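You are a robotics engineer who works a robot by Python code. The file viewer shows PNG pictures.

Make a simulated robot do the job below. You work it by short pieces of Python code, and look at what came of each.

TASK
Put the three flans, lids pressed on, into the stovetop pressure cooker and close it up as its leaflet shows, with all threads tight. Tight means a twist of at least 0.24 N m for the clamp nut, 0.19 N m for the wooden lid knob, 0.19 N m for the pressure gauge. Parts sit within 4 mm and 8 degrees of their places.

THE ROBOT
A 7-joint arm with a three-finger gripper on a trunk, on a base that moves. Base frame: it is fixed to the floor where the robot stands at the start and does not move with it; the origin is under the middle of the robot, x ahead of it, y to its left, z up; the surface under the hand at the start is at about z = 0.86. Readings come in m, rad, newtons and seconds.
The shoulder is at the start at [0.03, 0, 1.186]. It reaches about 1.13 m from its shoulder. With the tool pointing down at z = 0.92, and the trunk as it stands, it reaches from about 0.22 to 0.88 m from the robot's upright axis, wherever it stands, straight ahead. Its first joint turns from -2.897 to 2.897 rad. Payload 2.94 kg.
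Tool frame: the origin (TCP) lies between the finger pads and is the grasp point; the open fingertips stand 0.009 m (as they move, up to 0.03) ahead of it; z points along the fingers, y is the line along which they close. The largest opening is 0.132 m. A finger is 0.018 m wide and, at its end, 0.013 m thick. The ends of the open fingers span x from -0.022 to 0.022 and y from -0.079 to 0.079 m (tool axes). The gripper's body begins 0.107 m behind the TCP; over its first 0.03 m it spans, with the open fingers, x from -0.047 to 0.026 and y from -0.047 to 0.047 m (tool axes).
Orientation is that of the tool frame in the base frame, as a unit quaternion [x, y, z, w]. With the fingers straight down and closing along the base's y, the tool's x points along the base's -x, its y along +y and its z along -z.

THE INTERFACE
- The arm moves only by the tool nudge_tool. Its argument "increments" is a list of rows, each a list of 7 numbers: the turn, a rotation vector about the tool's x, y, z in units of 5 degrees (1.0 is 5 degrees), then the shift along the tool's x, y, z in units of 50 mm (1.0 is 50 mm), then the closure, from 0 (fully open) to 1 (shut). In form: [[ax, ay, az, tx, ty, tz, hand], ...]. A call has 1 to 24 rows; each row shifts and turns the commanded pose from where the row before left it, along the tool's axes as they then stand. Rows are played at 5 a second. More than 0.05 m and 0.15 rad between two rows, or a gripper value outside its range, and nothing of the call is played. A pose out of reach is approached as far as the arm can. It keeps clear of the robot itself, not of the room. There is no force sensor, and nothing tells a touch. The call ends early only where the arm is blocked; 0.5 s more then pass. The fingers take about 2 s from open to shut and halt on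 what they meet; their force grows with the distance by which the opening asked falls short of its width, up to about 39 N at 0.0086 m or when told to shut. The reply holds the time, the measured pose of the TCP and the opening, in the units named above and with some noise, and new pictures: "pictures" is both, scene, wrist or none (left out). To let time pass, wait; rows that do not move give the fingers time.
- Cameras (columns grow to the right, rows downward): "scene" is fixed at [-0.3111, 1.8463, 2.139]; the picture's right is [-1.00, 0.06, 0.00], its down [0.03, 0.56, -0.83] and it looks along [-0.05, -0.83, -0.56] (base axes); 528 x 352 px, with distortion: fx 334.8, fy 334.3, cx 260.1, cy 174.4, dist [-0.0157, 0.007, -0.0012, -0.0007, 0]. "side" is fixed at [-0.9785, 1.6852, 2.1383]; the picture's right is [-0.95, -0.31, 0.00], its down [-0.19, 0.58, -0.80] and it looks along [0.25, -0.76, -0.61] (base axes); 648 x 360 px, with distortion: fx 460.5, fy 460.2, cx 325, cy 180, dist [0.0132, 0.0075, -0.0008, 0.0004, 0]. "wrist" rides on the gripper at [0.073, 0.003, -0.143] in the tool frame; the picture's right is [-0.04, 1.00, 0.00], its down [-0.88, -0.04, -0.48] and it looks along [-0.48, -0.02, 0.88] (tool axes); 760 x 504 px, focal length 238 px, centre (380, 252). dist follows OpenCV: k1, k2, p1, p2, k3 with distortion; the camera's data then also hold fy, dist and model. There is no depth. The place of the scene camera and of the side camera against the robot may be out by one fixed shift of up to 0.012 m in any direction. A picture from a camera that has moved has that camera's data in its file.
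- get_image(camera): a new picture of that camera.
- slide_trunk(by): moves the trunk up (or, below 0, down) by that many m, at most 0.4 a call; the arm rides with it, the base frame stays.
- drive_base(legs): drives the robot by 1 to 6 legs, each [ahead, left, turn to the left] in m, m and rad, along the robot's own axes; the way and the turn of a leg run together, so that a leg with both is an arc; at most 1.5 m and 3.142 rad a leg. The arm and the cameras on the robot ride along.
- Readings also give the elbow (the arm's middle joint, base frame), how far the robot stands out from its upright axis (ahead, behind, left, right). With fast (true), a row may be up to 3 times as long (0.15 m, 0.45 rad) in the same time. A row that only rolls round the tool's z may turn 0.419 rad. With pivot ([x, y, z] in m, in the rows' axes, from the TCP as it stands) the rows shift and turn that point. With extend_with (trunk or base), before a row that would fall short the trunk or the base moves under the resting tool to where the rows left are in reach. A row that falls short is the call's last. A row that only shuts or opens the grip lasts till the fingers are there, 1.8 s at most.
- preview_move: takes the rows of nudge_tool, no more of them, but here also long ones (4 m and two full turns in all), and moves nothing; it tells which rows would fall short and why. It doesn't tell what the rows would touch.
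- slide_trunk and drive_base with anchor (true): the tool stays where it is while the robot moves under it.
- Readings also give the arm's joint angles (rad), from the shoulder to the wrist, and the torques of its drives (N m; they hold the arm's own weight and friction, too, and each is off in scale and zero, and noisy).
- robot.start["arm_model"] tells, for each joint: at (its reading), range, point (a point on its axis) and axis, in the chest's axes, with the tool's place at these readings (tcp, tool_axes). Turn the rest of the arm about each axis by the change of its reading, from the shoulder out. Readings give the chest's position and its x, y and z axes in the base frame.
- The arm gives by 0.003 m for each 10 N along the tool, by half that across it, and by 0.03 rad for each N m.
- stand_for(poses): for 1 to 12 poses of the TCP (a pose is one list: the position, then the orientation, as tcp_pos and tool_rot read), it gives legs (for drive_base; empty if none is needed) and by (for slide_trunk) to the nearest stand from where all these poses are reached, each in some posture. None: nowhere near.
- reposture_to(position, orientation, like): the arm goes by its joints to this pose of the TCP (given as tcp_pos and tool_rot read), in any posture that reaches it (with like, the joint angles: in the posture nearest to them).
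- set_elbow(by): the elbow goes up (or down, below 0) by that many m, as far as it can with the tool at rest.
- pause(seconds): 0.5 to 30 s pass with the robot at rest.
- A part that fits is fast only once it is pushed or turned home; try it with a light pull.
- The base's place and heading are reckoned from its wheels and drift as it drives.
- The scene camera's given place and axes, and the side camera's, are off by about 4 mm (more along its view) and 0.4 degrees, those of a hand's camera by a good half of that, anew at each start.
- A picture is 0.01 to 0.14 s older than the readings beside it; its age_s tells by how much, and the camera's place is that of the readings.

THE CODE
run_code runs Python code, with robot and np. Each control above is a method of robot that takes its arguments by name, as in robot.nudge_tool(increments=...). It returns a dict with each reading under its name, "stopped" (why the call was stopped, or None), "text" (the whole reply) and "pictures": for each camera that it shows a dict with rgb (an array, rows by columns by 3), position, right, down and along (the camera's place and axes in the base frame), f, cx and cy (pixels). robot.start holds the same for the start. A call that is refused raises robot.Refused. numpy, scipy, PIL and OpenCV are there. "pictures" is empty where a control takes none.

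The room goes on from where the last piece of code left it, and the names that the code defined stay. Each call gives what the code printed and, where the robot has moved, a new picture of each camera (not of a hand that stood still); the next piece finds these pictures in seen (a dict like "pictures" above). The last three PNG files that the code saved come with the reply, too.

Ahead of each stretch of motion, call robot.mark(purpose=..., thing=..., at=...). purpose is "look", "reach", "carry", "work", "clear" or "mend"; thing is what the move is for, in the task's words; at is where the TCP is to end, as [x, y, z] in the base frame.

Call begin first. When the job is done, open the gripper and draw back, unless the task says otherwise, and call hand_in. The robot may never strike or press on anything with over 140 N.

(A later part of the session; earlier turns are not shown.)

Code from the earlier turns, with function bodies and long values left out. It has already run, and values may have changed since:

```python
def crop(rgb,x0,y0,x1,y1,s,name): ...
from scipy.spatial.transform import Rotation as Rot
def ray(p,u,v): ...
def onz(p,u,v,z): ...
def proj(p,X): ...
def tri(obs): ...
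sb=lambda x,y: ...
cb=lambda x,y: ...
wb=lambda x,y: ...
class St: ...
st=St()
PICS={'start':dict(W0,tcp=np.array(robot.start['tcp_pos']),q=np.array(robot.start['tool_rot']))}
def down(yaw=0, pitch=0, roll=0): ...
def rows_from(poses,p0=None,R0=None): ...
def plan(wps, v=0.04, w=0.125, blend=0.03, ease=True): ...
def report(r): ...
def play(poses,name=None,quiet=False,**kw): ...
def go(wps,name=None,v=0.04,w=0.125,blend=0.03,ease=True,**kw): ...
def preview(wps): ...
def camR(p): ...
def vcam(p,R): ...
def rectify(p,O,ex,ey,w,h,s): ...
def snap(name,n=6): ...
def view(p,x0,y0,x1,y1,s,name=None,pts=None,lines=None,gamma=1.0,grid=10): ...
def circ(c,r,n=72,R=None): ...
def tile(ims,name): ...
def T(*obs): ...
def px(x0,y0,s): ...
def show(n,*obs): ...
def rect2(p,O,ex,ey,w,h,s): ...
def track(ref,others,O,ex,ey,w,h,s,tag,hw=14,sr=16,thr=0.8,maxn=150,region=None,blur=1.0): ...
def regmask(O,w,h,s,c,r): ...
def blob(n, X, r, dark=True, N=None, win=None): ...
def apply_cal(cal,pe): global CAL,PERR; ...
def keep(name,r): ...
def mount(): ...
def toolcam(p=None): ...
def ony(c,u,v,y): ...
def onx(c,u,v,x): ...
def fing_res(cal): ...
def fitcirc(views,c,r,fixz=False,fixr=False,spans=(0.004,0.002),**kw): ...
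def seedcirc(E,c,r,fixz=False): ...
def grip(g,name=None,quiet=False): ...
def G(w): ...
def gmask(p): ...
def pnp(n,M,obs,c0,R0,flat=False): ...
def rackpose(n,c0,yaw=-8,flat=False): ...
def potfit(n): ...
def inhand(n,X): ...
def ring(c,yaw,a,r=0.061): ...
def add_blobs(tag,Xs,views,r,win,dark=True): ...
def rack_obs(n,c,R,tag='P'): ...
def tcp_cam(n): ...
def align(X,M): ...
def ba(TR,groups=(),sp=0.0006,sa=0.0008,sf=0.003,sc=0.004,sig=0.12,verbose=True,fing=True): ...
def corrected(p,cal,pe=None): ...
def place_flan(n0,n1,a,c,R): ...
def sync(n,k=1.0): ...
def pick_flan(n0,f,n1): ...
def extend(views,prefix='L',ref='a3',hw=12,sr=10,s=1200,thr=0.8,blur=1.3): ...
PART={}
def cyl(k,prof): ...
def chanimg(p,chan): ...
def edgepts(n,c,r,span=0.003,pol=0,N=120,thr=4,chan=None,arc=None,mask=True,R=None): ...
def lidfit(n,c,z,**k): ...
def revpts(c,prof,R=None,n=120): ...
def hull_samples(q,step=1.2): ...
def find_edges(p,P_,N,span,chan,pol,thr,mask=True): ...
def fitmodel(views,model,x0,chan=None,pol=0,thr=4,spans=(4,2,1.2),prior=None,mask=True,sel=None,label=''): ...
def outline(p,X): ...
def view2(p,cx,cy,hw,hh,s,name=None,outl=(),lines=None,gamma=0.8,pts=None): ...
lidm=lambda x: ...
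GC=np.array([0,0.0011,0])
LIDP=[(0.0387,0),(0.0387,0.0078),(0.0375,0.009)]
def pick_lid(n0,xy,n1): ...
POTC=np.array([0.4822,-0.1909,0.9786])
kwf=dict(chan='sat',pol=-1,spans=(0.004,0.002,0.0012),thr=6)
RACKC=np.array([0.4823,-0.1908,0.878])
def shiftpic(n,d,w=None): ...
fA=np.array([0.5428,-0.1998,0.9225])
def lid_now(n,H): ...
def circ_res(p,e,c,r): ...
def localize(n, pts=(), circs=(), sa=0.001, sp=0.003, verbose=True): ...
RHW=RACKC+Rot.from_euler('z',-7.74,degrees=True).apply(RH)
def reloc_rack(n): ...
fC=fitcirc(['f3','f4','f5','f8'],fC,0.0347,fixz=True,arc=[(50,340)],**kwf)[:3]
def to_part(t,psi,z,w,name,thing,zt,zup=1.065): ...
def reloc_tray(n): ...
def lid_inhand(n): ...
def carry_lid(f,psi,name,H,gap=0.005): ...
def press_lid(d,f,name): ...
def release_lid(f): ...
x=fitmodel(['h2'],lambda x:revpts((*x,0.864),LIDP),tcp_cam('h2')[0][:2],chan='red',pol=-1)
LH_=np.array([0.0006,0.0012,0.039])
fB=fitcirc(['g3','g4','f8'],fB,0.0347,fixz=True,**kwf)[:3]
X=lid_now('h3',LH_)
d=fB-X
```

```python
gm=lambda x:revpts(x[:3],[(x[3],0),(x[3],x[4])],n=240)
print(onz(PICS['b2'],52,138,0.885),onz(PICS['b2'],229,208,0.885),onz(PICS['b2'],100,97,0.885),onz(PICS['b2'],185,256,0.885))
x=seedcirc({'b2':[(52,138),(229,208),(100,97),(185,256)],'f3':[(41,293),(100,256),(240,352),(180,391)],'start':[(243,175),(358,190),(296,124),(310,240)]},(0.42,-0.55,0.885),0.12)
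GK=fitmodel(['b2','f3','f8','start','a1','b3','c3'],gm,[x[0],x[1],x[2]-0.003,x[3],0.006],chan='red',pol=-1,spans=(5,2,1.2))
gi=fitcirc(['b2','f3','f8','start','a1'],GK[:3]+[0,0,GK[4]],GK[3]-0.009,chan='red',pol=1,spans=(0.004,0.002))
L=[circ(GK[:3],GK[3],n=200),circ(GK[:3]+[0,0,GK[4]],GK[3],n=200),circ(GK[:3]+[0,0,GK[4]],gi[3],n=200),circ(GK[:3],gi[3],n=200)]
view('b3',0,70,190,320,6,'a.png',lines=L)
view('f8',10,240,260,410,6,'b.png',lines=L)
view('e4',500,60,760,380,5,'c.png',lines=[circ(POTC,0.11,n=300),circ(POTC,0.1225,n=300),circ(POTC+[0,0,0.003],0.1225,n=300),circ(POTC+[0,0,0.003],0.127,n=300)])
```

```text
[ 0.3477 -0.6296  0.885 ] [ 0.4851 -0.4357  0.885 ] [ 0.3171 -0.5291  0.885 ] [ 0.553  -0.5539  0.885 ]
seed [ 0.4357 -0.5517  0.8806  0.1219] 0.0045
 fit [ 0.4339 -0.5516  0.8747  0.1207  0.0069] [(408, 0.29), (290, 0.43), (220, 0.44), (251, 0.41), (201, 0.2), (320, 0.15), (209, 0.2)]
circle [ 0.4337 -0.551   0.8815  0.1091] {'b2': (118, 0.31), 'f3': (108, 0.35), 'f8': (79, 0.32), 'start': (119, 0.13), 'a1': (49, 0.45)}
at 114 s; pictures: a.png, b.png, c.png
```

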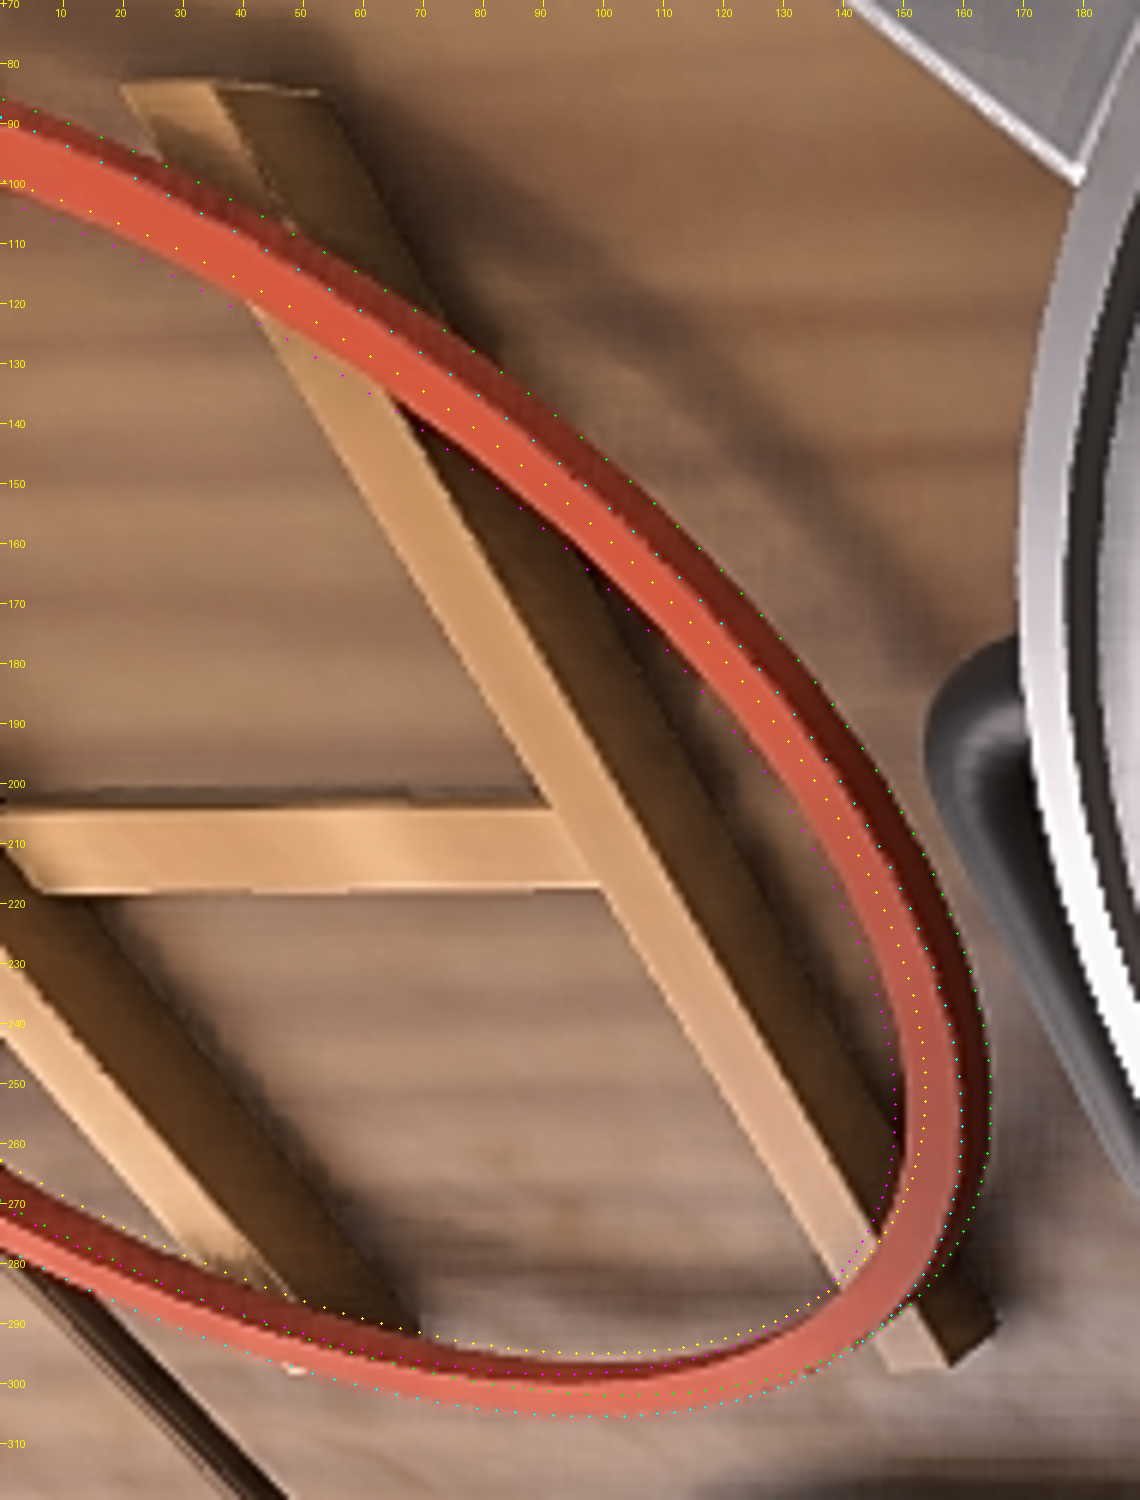

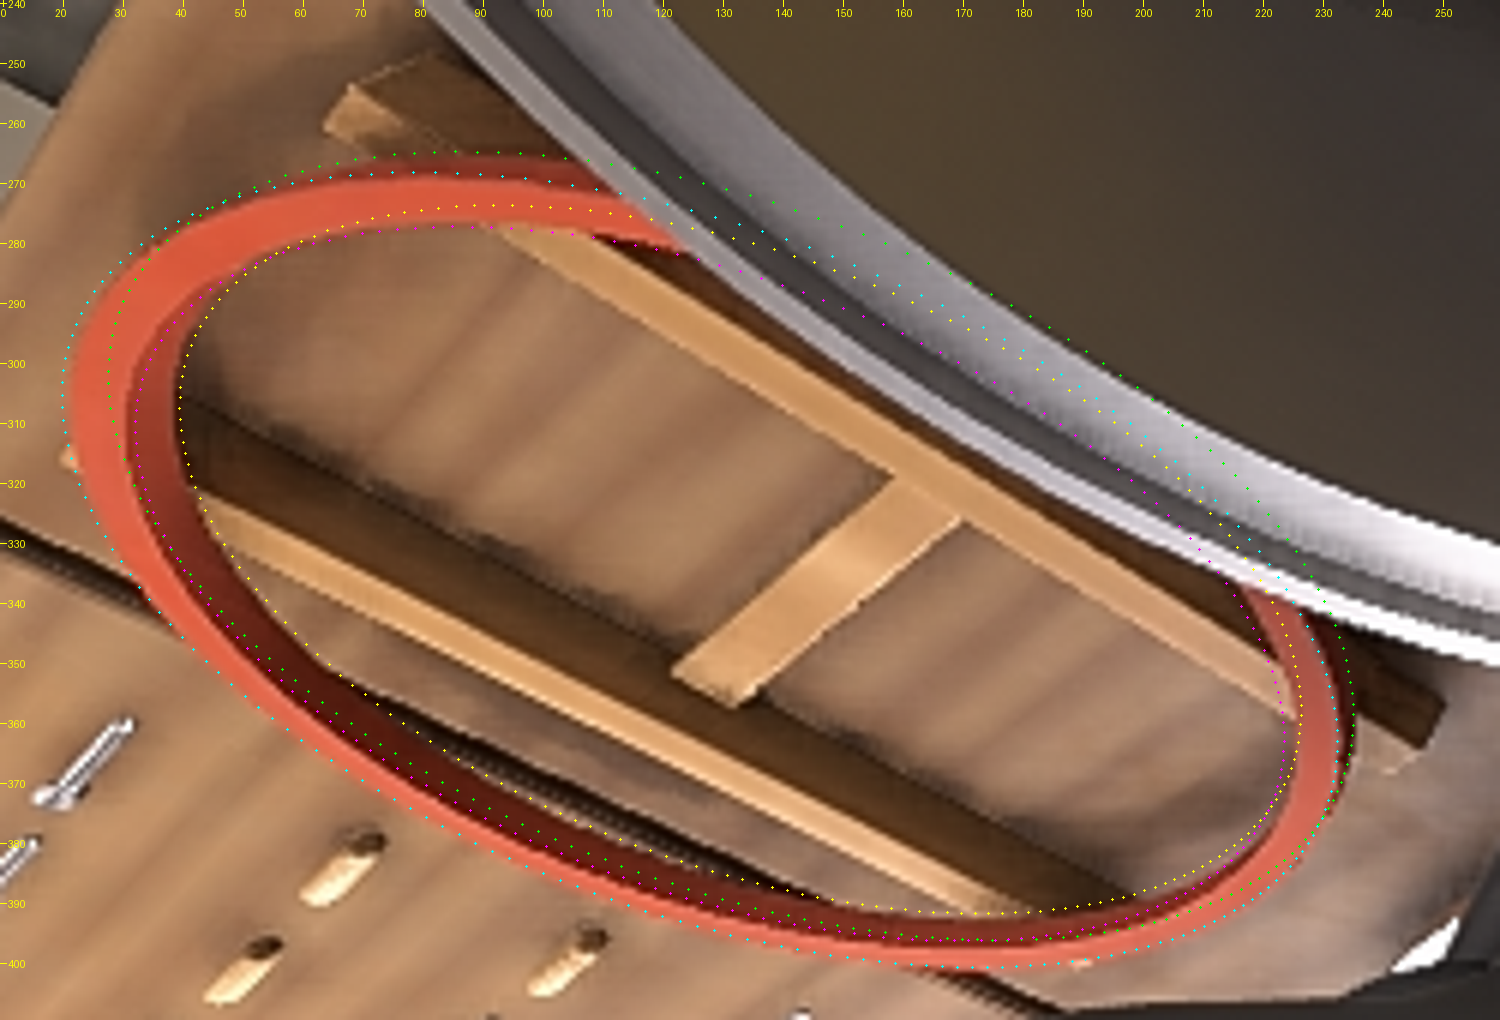

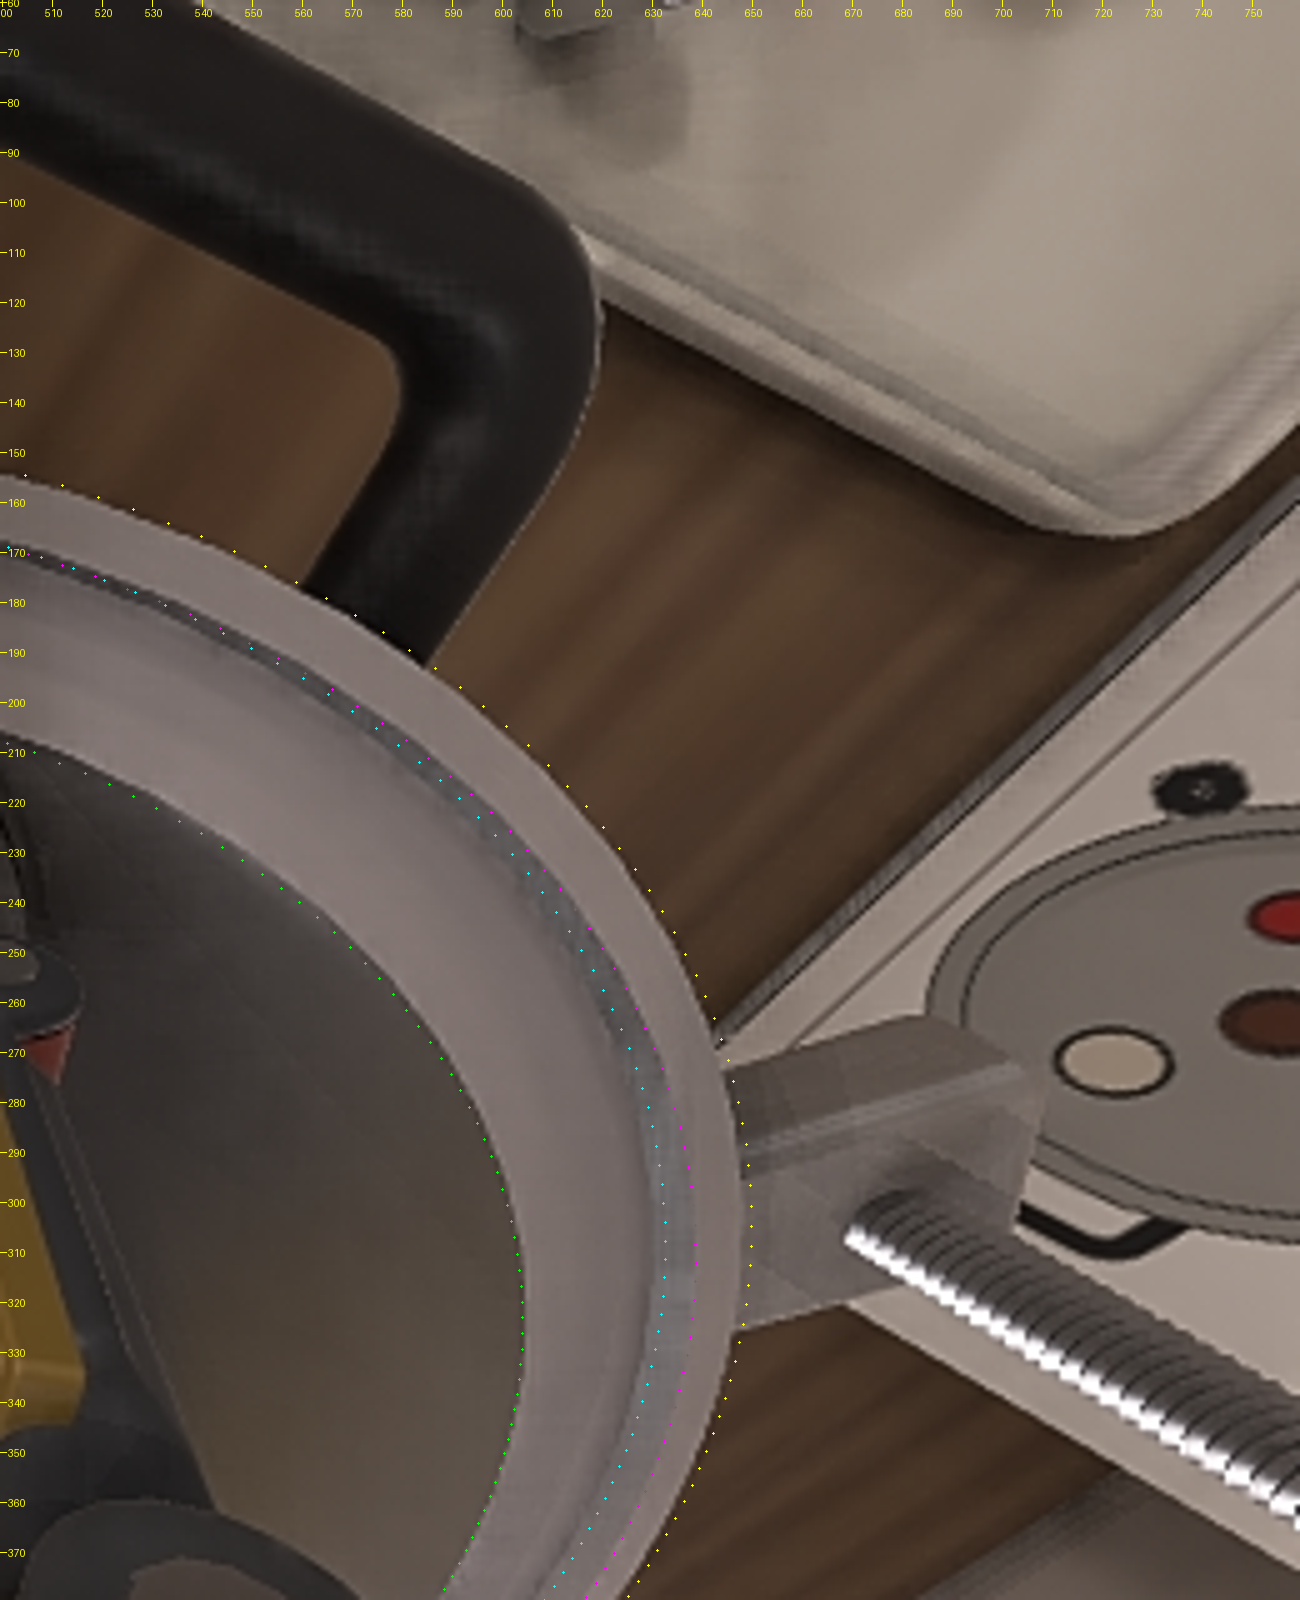

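```python
release_lid(fB)
th=np.radians(172); GR_=0.1157
gp=GK[:2]+GR_*np.array([np.cos(th),np.sin(th)]); print(gp)
to_part(gp,-98,0.935,0.03,'i1','gasket',0.9065,zup=1.07)
print(tcp_cam('i1')[0])
x=fitmodel(['i1'],lambda x:revpts((*x[:2],0.8747),[(0.1205,0),(0.1205,0.007)],n=240),GK[:2],chan='red',pol=-1,spans=(5,2,1.2))
L=[circ((*x,0.8747),0.1205,n=200),circ((*x,0.8817),0.1205,n=200),circ((*x,0.8817),0.111,n=200),circ((*x,0.8747),0.111,n=200)]
view('i1',330,30,720,380,4,'a.png',lines=L)
```

```text
[ 0.3193 -0.5355]
t 120.2 tcp [0.3187, -0.5353, 0.9344] err mm [ 0.5  0.  -0.6] ang [ 0.01  0.16 -0.35] open 0.0308 stop None
   q [1.075, 0.415, 0.545, 1.452, -0.005, 0.726, 0.644] tau [-1.14, -23.66, -25.44, -13.82, 0.19, -0.29, -0.1]
[ 0.319  -0.5341  0.9351]
 fit [ 0.4347 -0.5508] [(608, 0.31)]
at 120 s; pictures: scene, wrist, side, a.png
```

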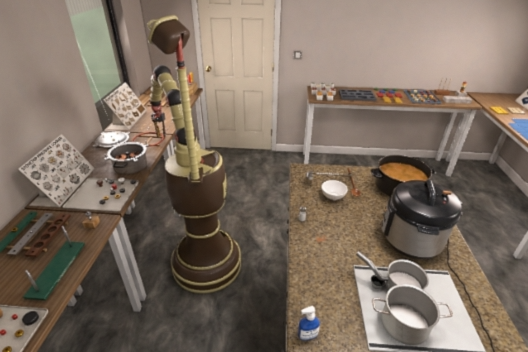

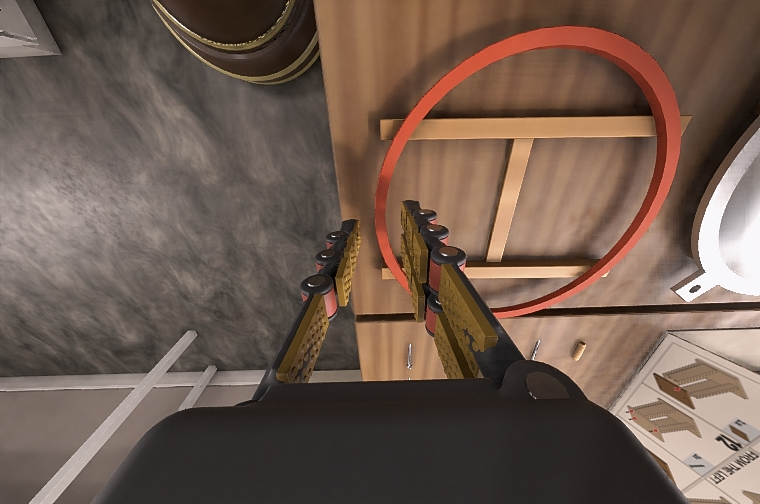

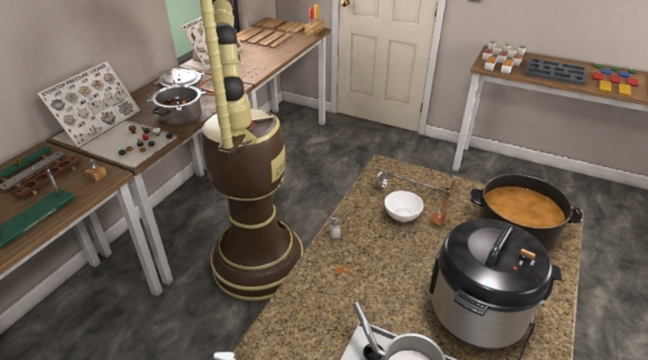

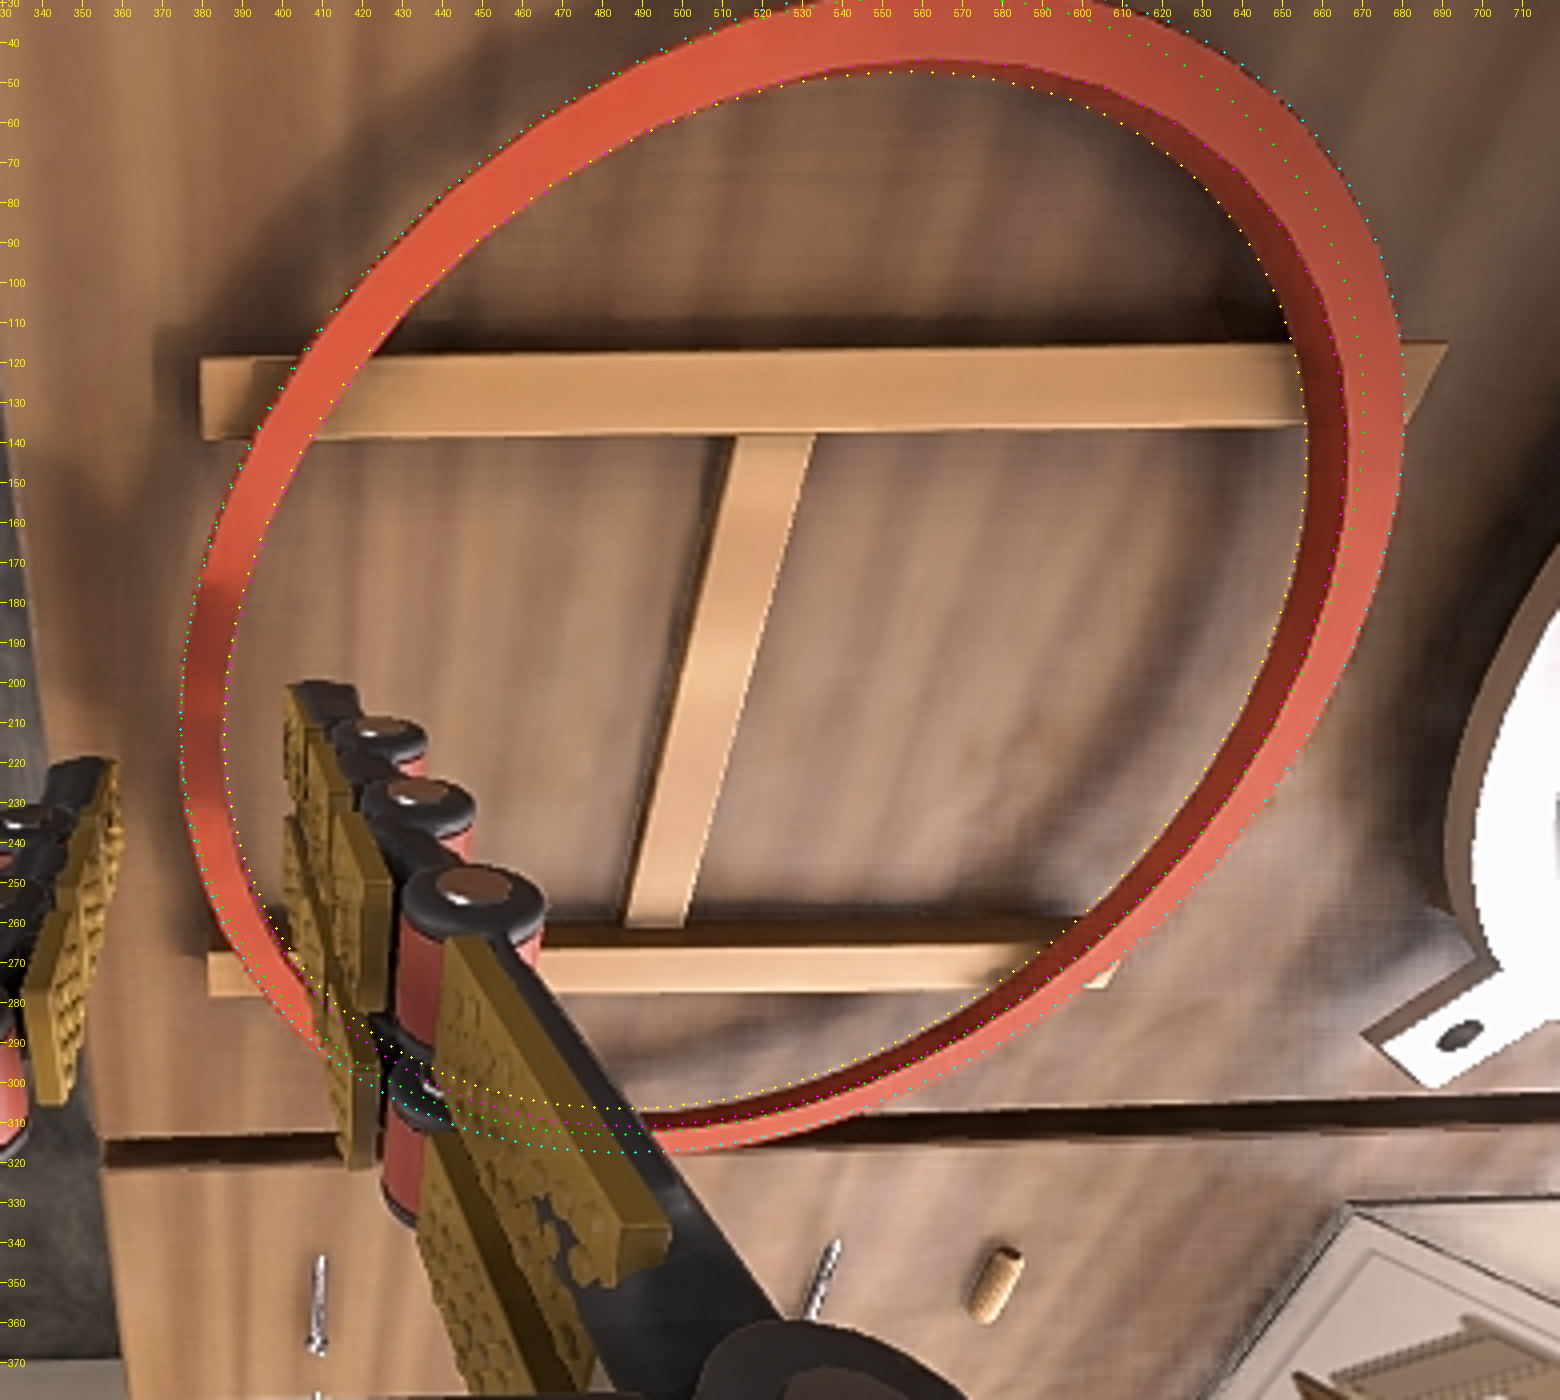

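```python
GK2=x.copy()
sync('i1',0.6); t=np.r_[GK2+0.1147*np.array([np.cos(th),np.sin(th)]),0.9058]-st.R.apply(GC)
go([(t+[0,0,0.016],),(t,None,G(0.022))],v=0.018,blend=0.005)
grip(1.0,'i2')
GPROF=[(0.1203,0),(0.1203,0.0075)]
def gasket_pose(n,c0,tilt=(0,0),spans=(6,3,1.5,1.2)):
    return fitmodel([n],lambda x:revpts(x[:3],GPROF,Rot.from_rotvec([x[3],x[4],0]),n=240),[*c0,*tilt],chan='red',pol=-1,spans=spans)
x=gasket_pose('i2',(*GK2,0.8747)); print(np.degrees(x[3:]),inhand('i2',x[:3]),tcp_cam('i2')[0])
view2('i2',385,230,60,60,9,'a.png')
```

```text
t 121.2 tcp [0.3193, -0.5363, 0.9059] err mm [-0.7 -1.6  0.1] ang [ 0.06 -0.25 -0.28] open 0.022 stop None
   q [1.08, 0.454, 0.564, 1.438, 0.005, 0.681, 0.63] tau [-0.5, -23.97, -25.31, -12.99, 0.29, -0.34, -0.13]
t 122.4 tcp [0.3193, -0.5366, 0.9058] err mm [-0.7 -1.9  0. ] ang [ 0.    0.   -0.03] open 0.0115 stop None
   q [1.079, 0.456, 0.562, 1.435, 0.003, 0.684, 0.628] tau [-0.88, -24.34, -25.88, -13.28, 0.18, -0.36, -0.12]
 fit [ 0.4341 -0.5495  0.874  -0.0056 -0.0032] [(636, 0.29)]
[-0.3228 -0.1809] [0.0016 0.1162 0.0315] [ 0.3187 -0.5349  0.9054]
at 122 s; pictures: scene, wrist, side, a.png
```

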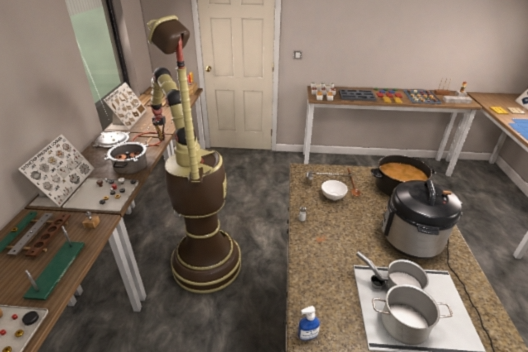

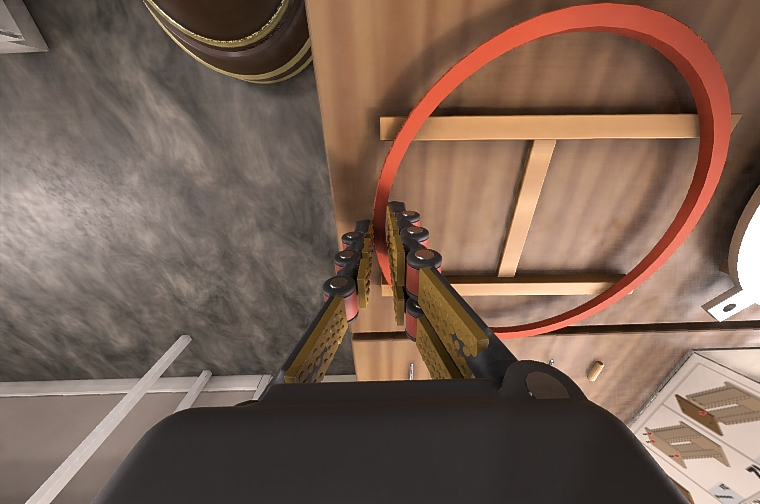

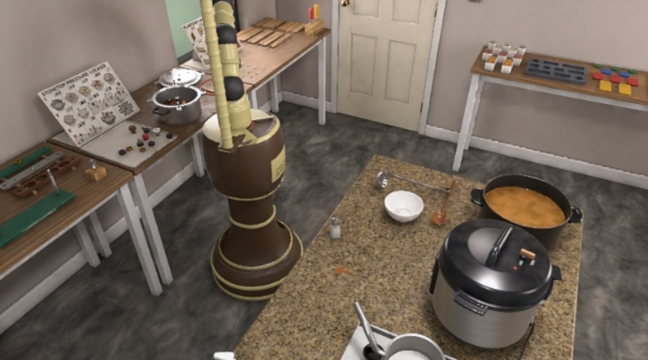

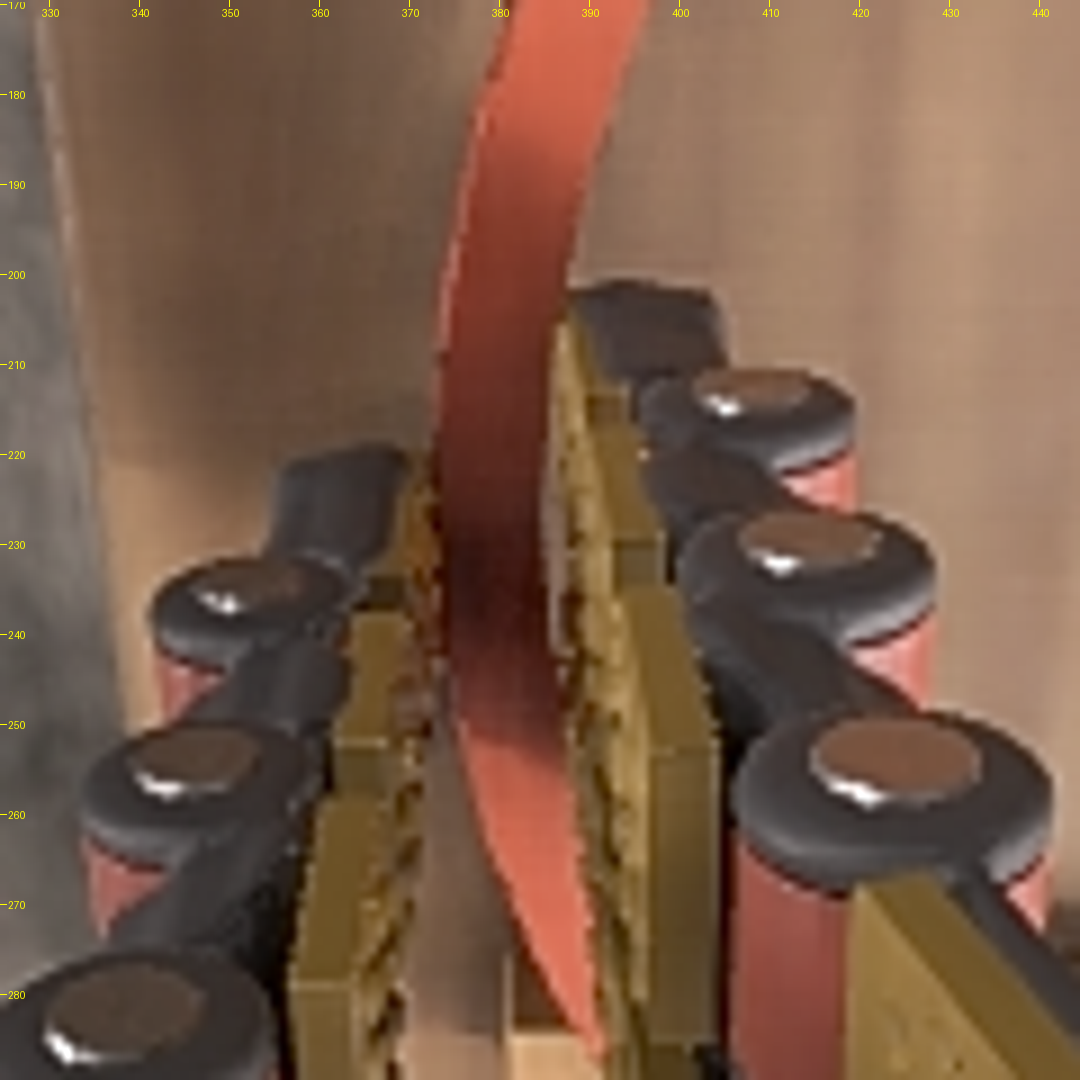

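```python
GH_=inhand('i2',x[:3])
robot.mark(purpose='carry',thing='gasket',at=[0.367,-0.176,1.012])
p=st.p.copy()
go([(p+[0,0,0.06],)],'i3',v=0.02)
p,Rt=tcp_cam('i3')
x=gasket_pose('i3',p+Rt.apply(GH_),spans=(14,6,3,1.5,1.2)); print(np.degrees(x[3:]),inhand('i3',x[:3]),p)
view2('i3',560,180,200,180,4,'a.png',outl=[revpts(x[:3],GPROF,Rot.from_rotvec([x[3],x[4],0]),n=240)])
```

```text
t 123.7 tcp [0.32, -0.5391, 0.9643] err mm [ 0.  -4.4 -1.5] ang [ 0.    0.   -0.03] open 0.0115 stop None
   q [1.08, 0.384, 0.522, 1.454, 0.002, 0.78, 0.63] tau [-0.46, -23.65, -26.55, -14.31, 0.37, -0.25, -0.18]
 fit [ 0.436  -0.5498  0.9289  0.0209 -0.0262] [(554, 0.32)]
[ 1.1952 -1.5027] [0.002  0.1168 0.0359] [ 0.3201 -0.5355  0.9651]
at 124 s; pictures: scene, wrist, side, a.png
```

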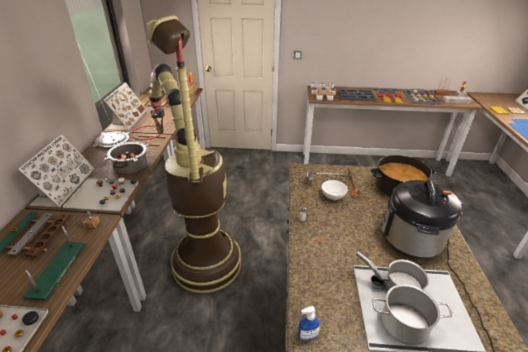

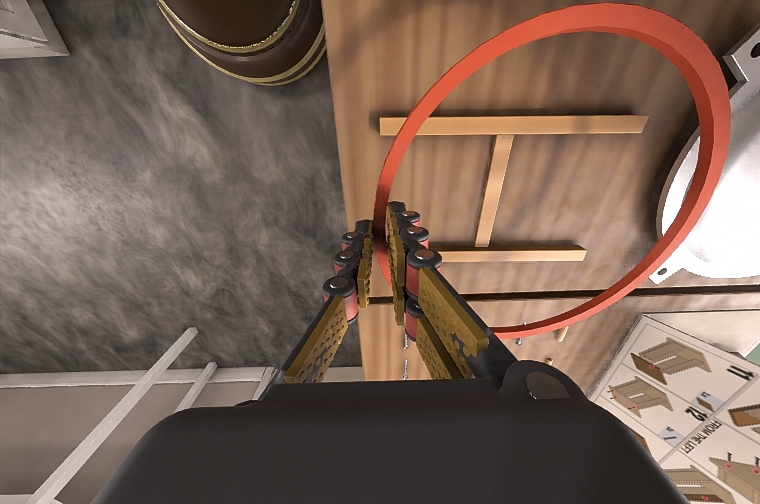

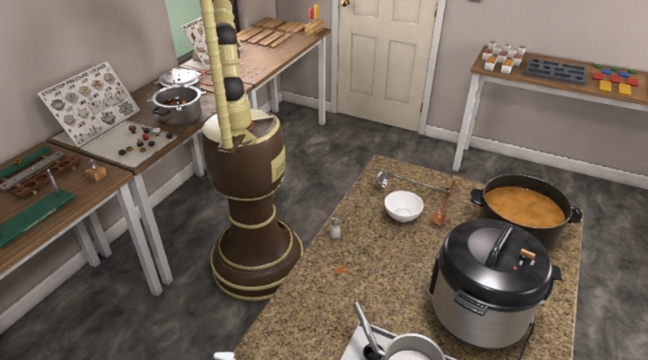

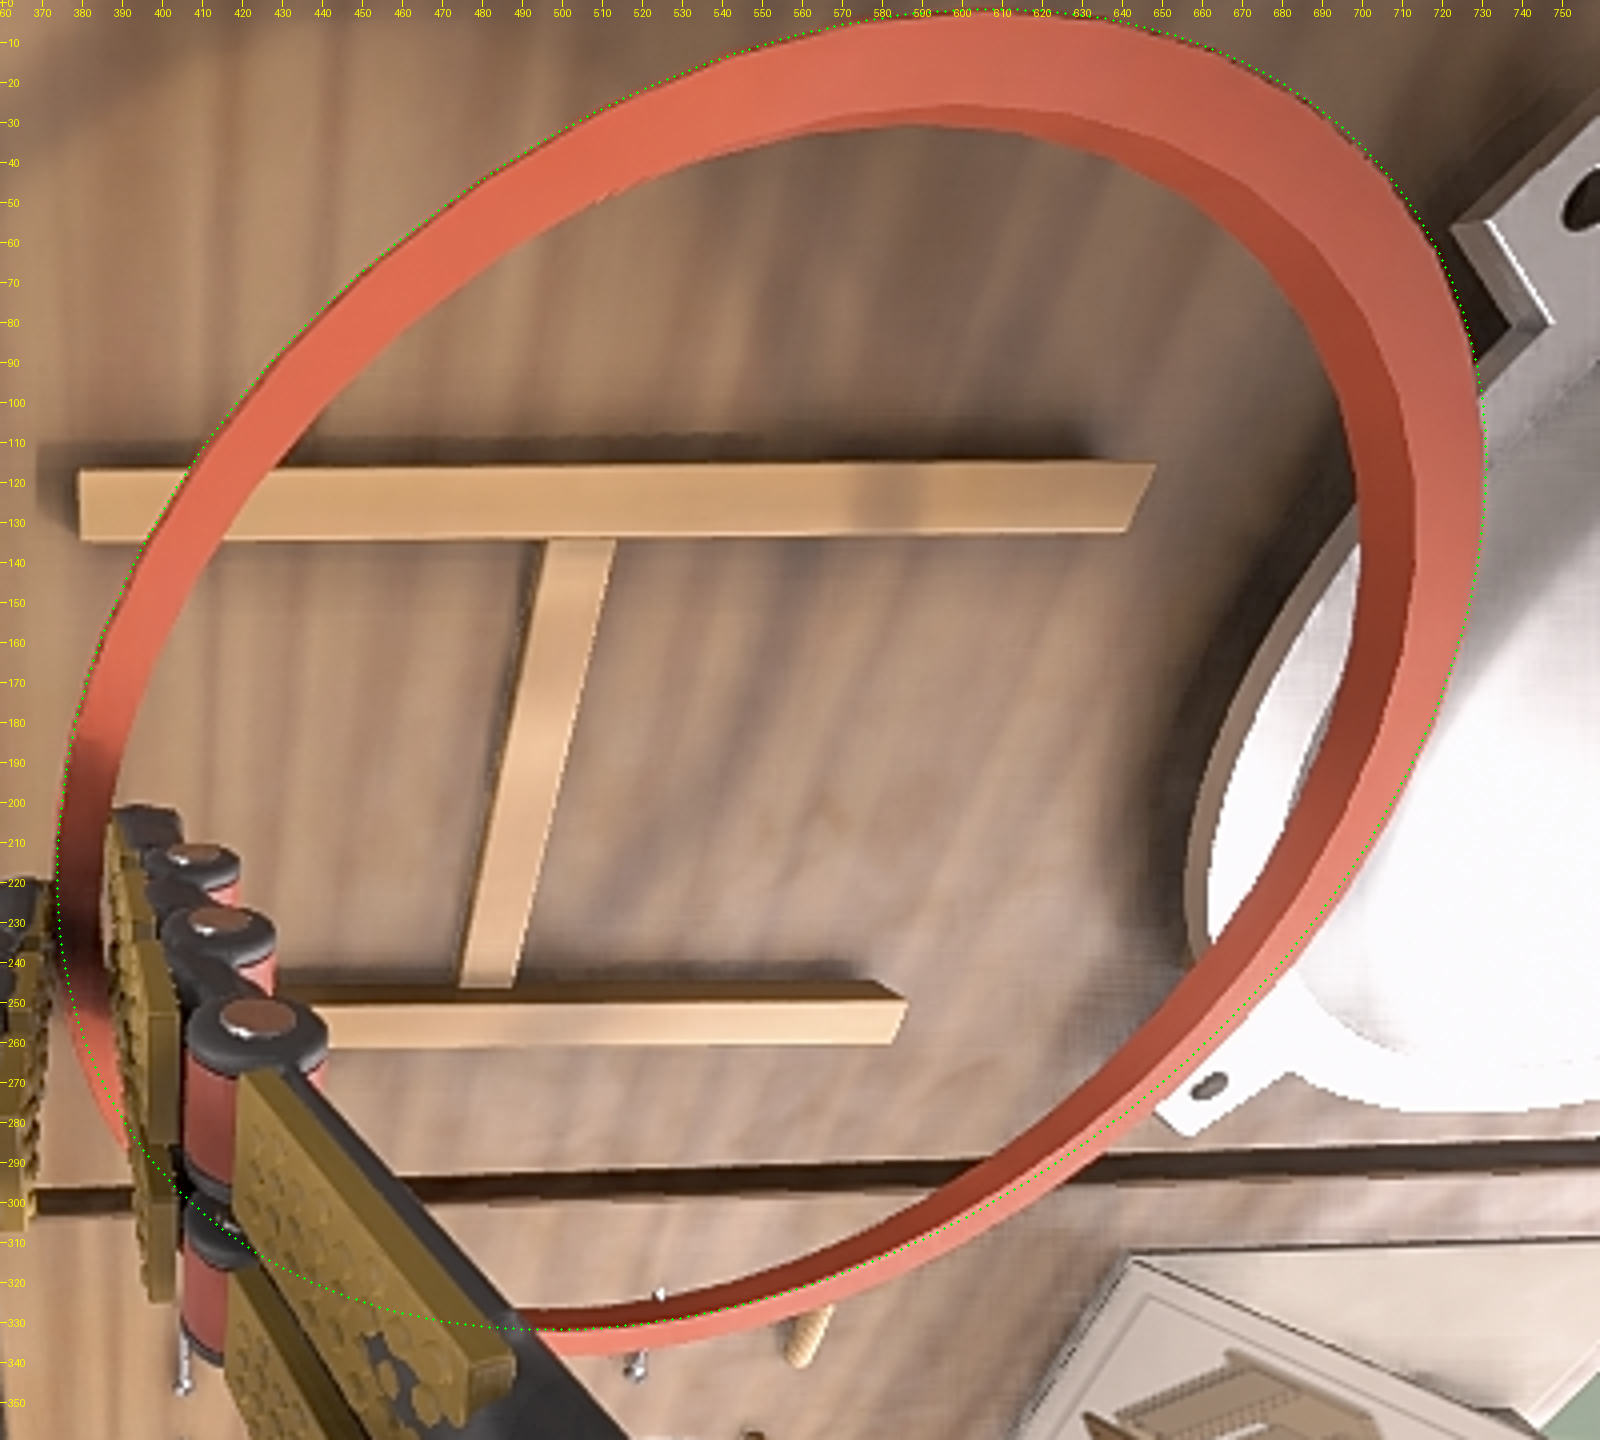

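```python
x=gasket_pose('i3',p+Rt.apply(GH_),spans=(2.5,1.5,1.2)); print(np.degrees(x[3:]),inhand('i3',x[:3]))
GH_=np.array([0.0016,0.1162,0.032])
tgt=np.r_[POTC[:2],0.988]-st.R.apply(GH_); print(tgt)
p=st.p.copy()
go([((p[0]+0.003,p[1]+0.02,1.075),),((tgt[0],tgt[1]-0.002,1.075),),(tgt+[0,0,0.02],),(tgt,)],'i4',v=0.032,blend=0.035)
view('i4',330,0,760,380,3.6,'a.png',lines=[circ(POTC,0.11,n=200),circ(POTC+[0,0,0.0035],0.1265,n=200)],gamma=0.8,grid=20)
```

```text
fit [ 0.435  -0.5503  0.9342 -0.0004  0.0082] [(652, 0.2)]
[-0.0255  0.4716] [0.0013 0.1159 0.0307]
[ 0.3669 -0.1763  1.02  ]
t 127.6 tcp [0.3652, -0.1776, 1.0202] err mm [-1.7 -1.3  0.2] ang [ 0.    0.   -0.03] open 0.0115 stop None
   q [0.494, -0.19, 0.63, 2.044, 0.003, 0.654, 1.215] tau [-0.91, -11.78, -20.83, -13.02, 0.16, -0.32, -0.13]
at 128 s; pictures: scene, wrist, side, a.png
```

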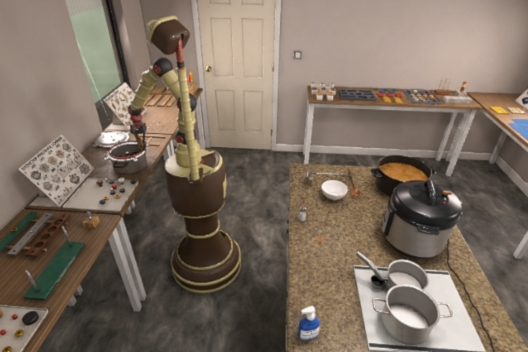

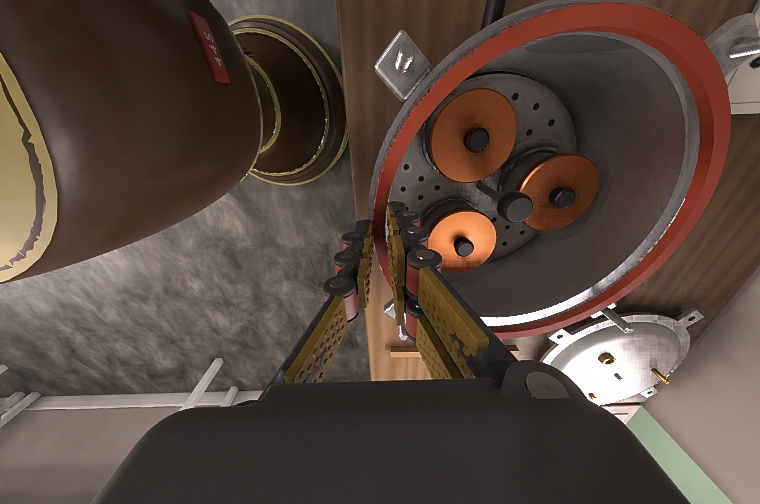

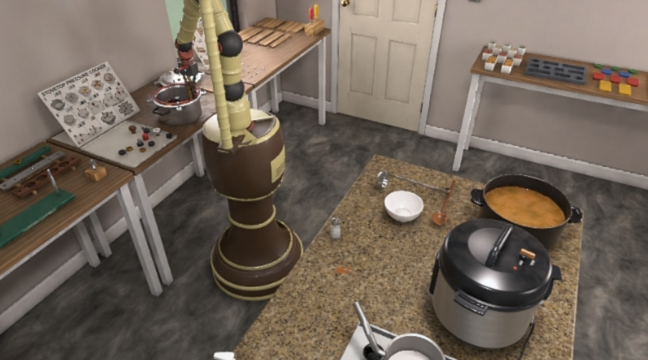

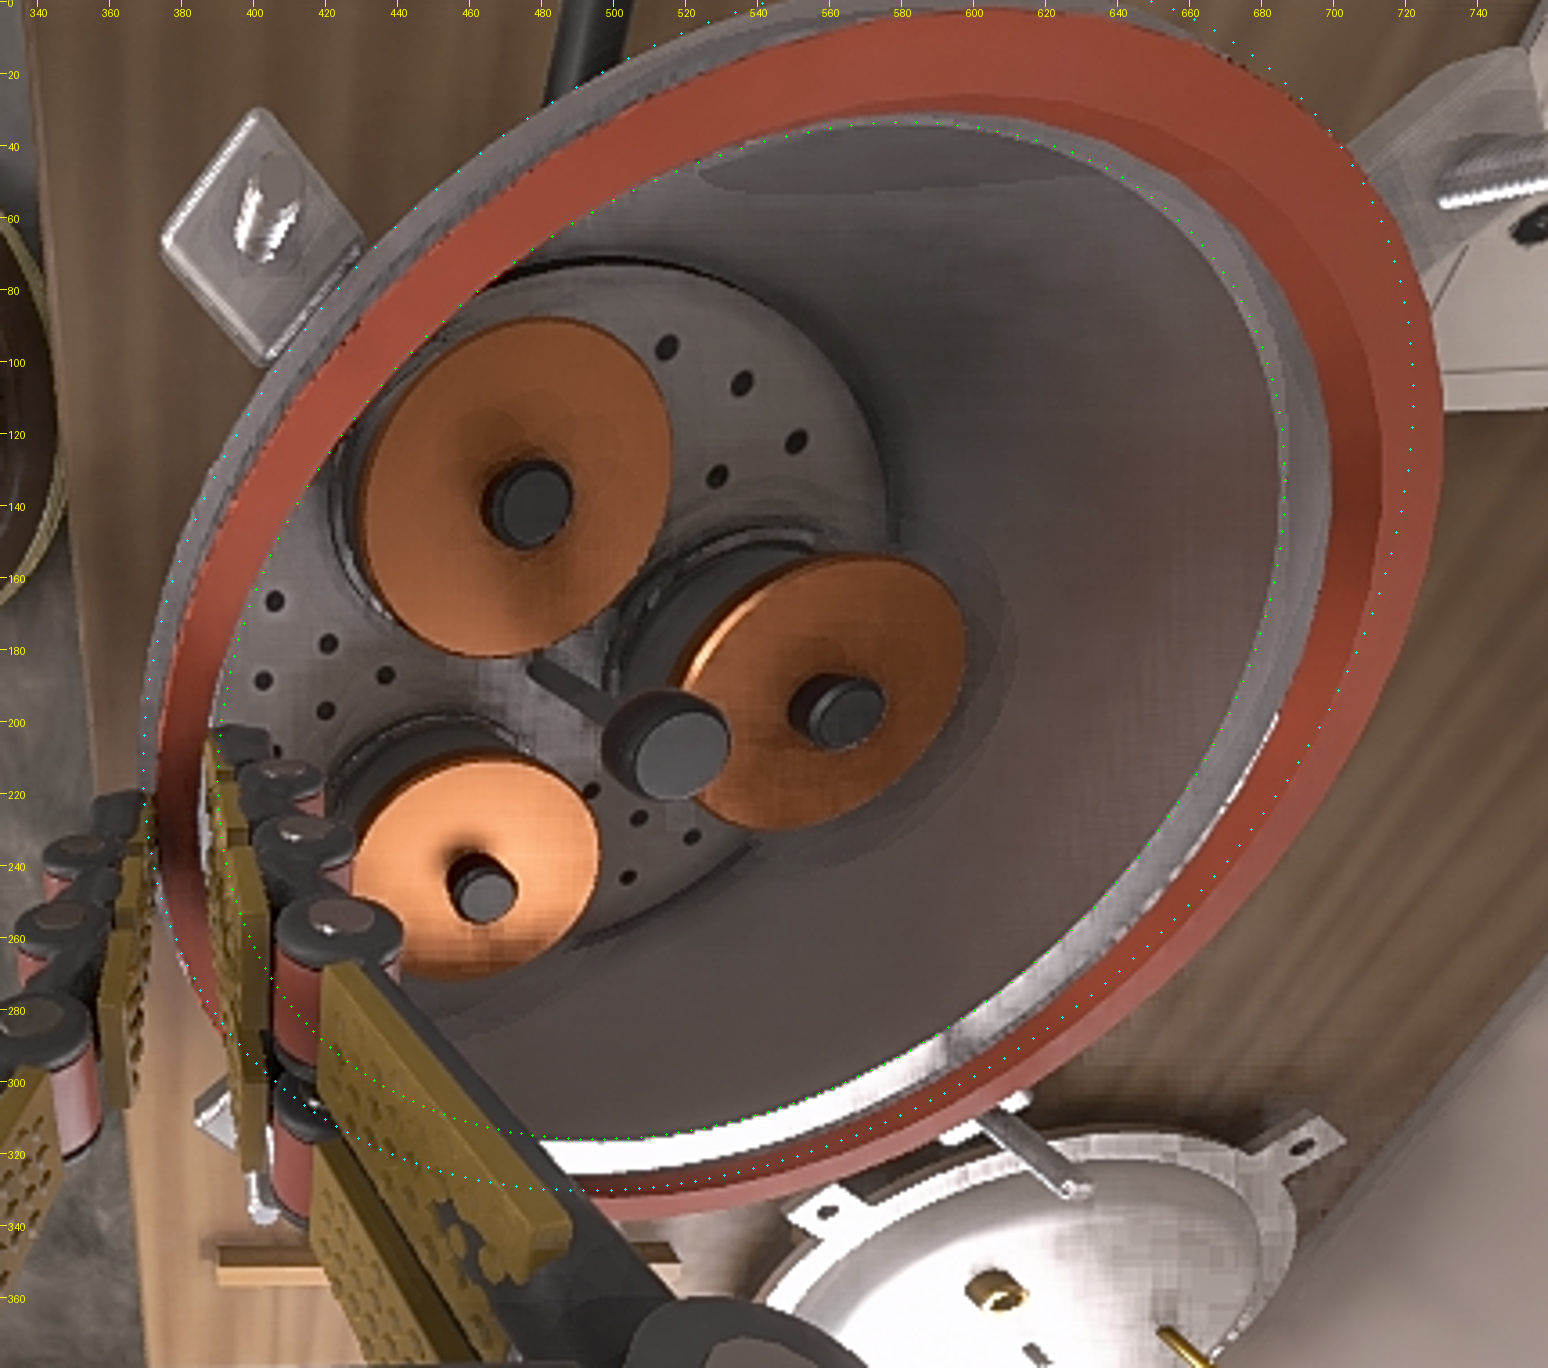

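```python
LIPZ=POTC+[0,0,0.0035]
x=fitcirc(['f3','f8','g3','h3','d3','c3'],LIPZ,0.1265,pol=-1,spans=(0.002,0.001)); LIP=x.copy()
def reloc_g(n):
    localize(n,[(X,0.003,0.0075) for X in RHW],[(POTC,0.11,dict(pol=1,arc=[(-100,95)])),(LIP[:3],LIP[3],dict(pol=0,chan='red',arc=[(100,170)],thr=1.5))])
reloc_g('i4'); p,Rt=tcp_cam('i4')
x=gasket_pose('i4',p+Rt.apply(GH_),spans=(2.5,1.5,1.2)); print(np.degrees(x[3:]),inhand('i4',x[:3]),'need',(POTC-x[:3])*1e3, (POTC-p-Rt.apply(GH_))*1e3)
for f_ in (fA,fB,fC):
    y=fitmodel(['i4'],lambda x:revpts(x,LIDP),f_-[0,0,0.007],chan='red',pol=-1); print((y-f_)*1e3)
y=fitmodel(['i4','h3'],lambda x:revpts(x,LIDP),fA-[0,0,0.007],chan='red',pol=-1); print((y-fA)*1e3)
```

```text
circle [ 0.4821 -0.191   0.9815  0.1261] {'f3': (59, 0.14), 'f8': (53, 0.2), 'g3': (55, 0.19), 'h3': (76, 0.18), 'd3': (49, 0.16), 'c3': (46, 0.16)}
loc i4 [0.05 0.09 0.05] [ 2.1 -0.2 -0.6] [(28, 4.1), (64, 0.5), (23, 0.9)]
 fit [ 0.4807 -0.1924  0.9874 -0.0082 -0.0046] [(679, 0.27)]
[-0.4722 -0.2613] [0.0015 0.1161 0.0315] need [ 1.5249  1.5294 -8.7951] [ 1.4206  1.4432 -8.2963]
 fit [ 0.5489 -0.2031  0.9089] [(157, 0.25)]
[  6.0579  -3.347  -13.6496]
 fit [ 0.4594 -0.1344  0.9161] [(237, 0.27)]
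[ 0.0522 -1.0876 -6.4203]
 fit [ 0.4459 -0.237   0.9204] [(108, 0.2)]
[ 0.0643  1.4584 -2.0638]
 fit [ 0.5415 -0.2003  0.9171] [(175, 0.28), (213, 0.3)]
[-1.3221 -0.4684 -5.4133]
at 128 s; pictures: none, as the robot has not moved
```

```python
p=st.p+[0.0018,0.0017,0]
play([(p+[0,0,-0.001],st.R,1.0),(p+[0,0,-0.003],st.R,1.0),(p+[0,0,-0.0055],st.R,1.0),(p+[0,0,-0.0078],st.R,1.0)],'i5')
reloc_g('i5'); p,Rt=tcp_cam('i5')
x=gasket_pose('i5',p+Rt.apply(GH_),spans=(2.5,1.5,1.2)); print(np.degrees(x[3:]),inhand('i5',x[:3]),'need',(POTC-x[:3])*1e3, (POTC-p-Rt.apply(GH_))*1e3)
view('i5',330,0,760,380,3.6,'a.png',gamma=0.8,grid=20)
```

```text
t 129.1 tcp [0.3672, -0.1764, 1.0109] err mm [-1.5 -1.8 -1.3] ang [ 0.    0.   -0.03] open 0.0115 stop None
   q [0.485, -0.173, 0.641, 2.037, 0.003, 0.635, 1.223] tau [-0.54, -11.71, -20.73, -13.26, 0.24, -0.4, -0.13]
loc i5 [0.14 0.1  0.04] [ 1.  -2.1 -0.9] [(22, 1.9), (29, 0.7), (23, 1.4)]
 fit [ 0.4831 -0.1902  0.9789 -0.0053 -0.0038] [(655, 0.29)]
[-0.3042 -0.2174] [0.0017 0.1154 0.0315] need [-0.9181 -0.6541 -0.2997] [-1.7228 -0.4423  0.1716]
at 129 s; pictures: scene, wrist, side, a.png
```

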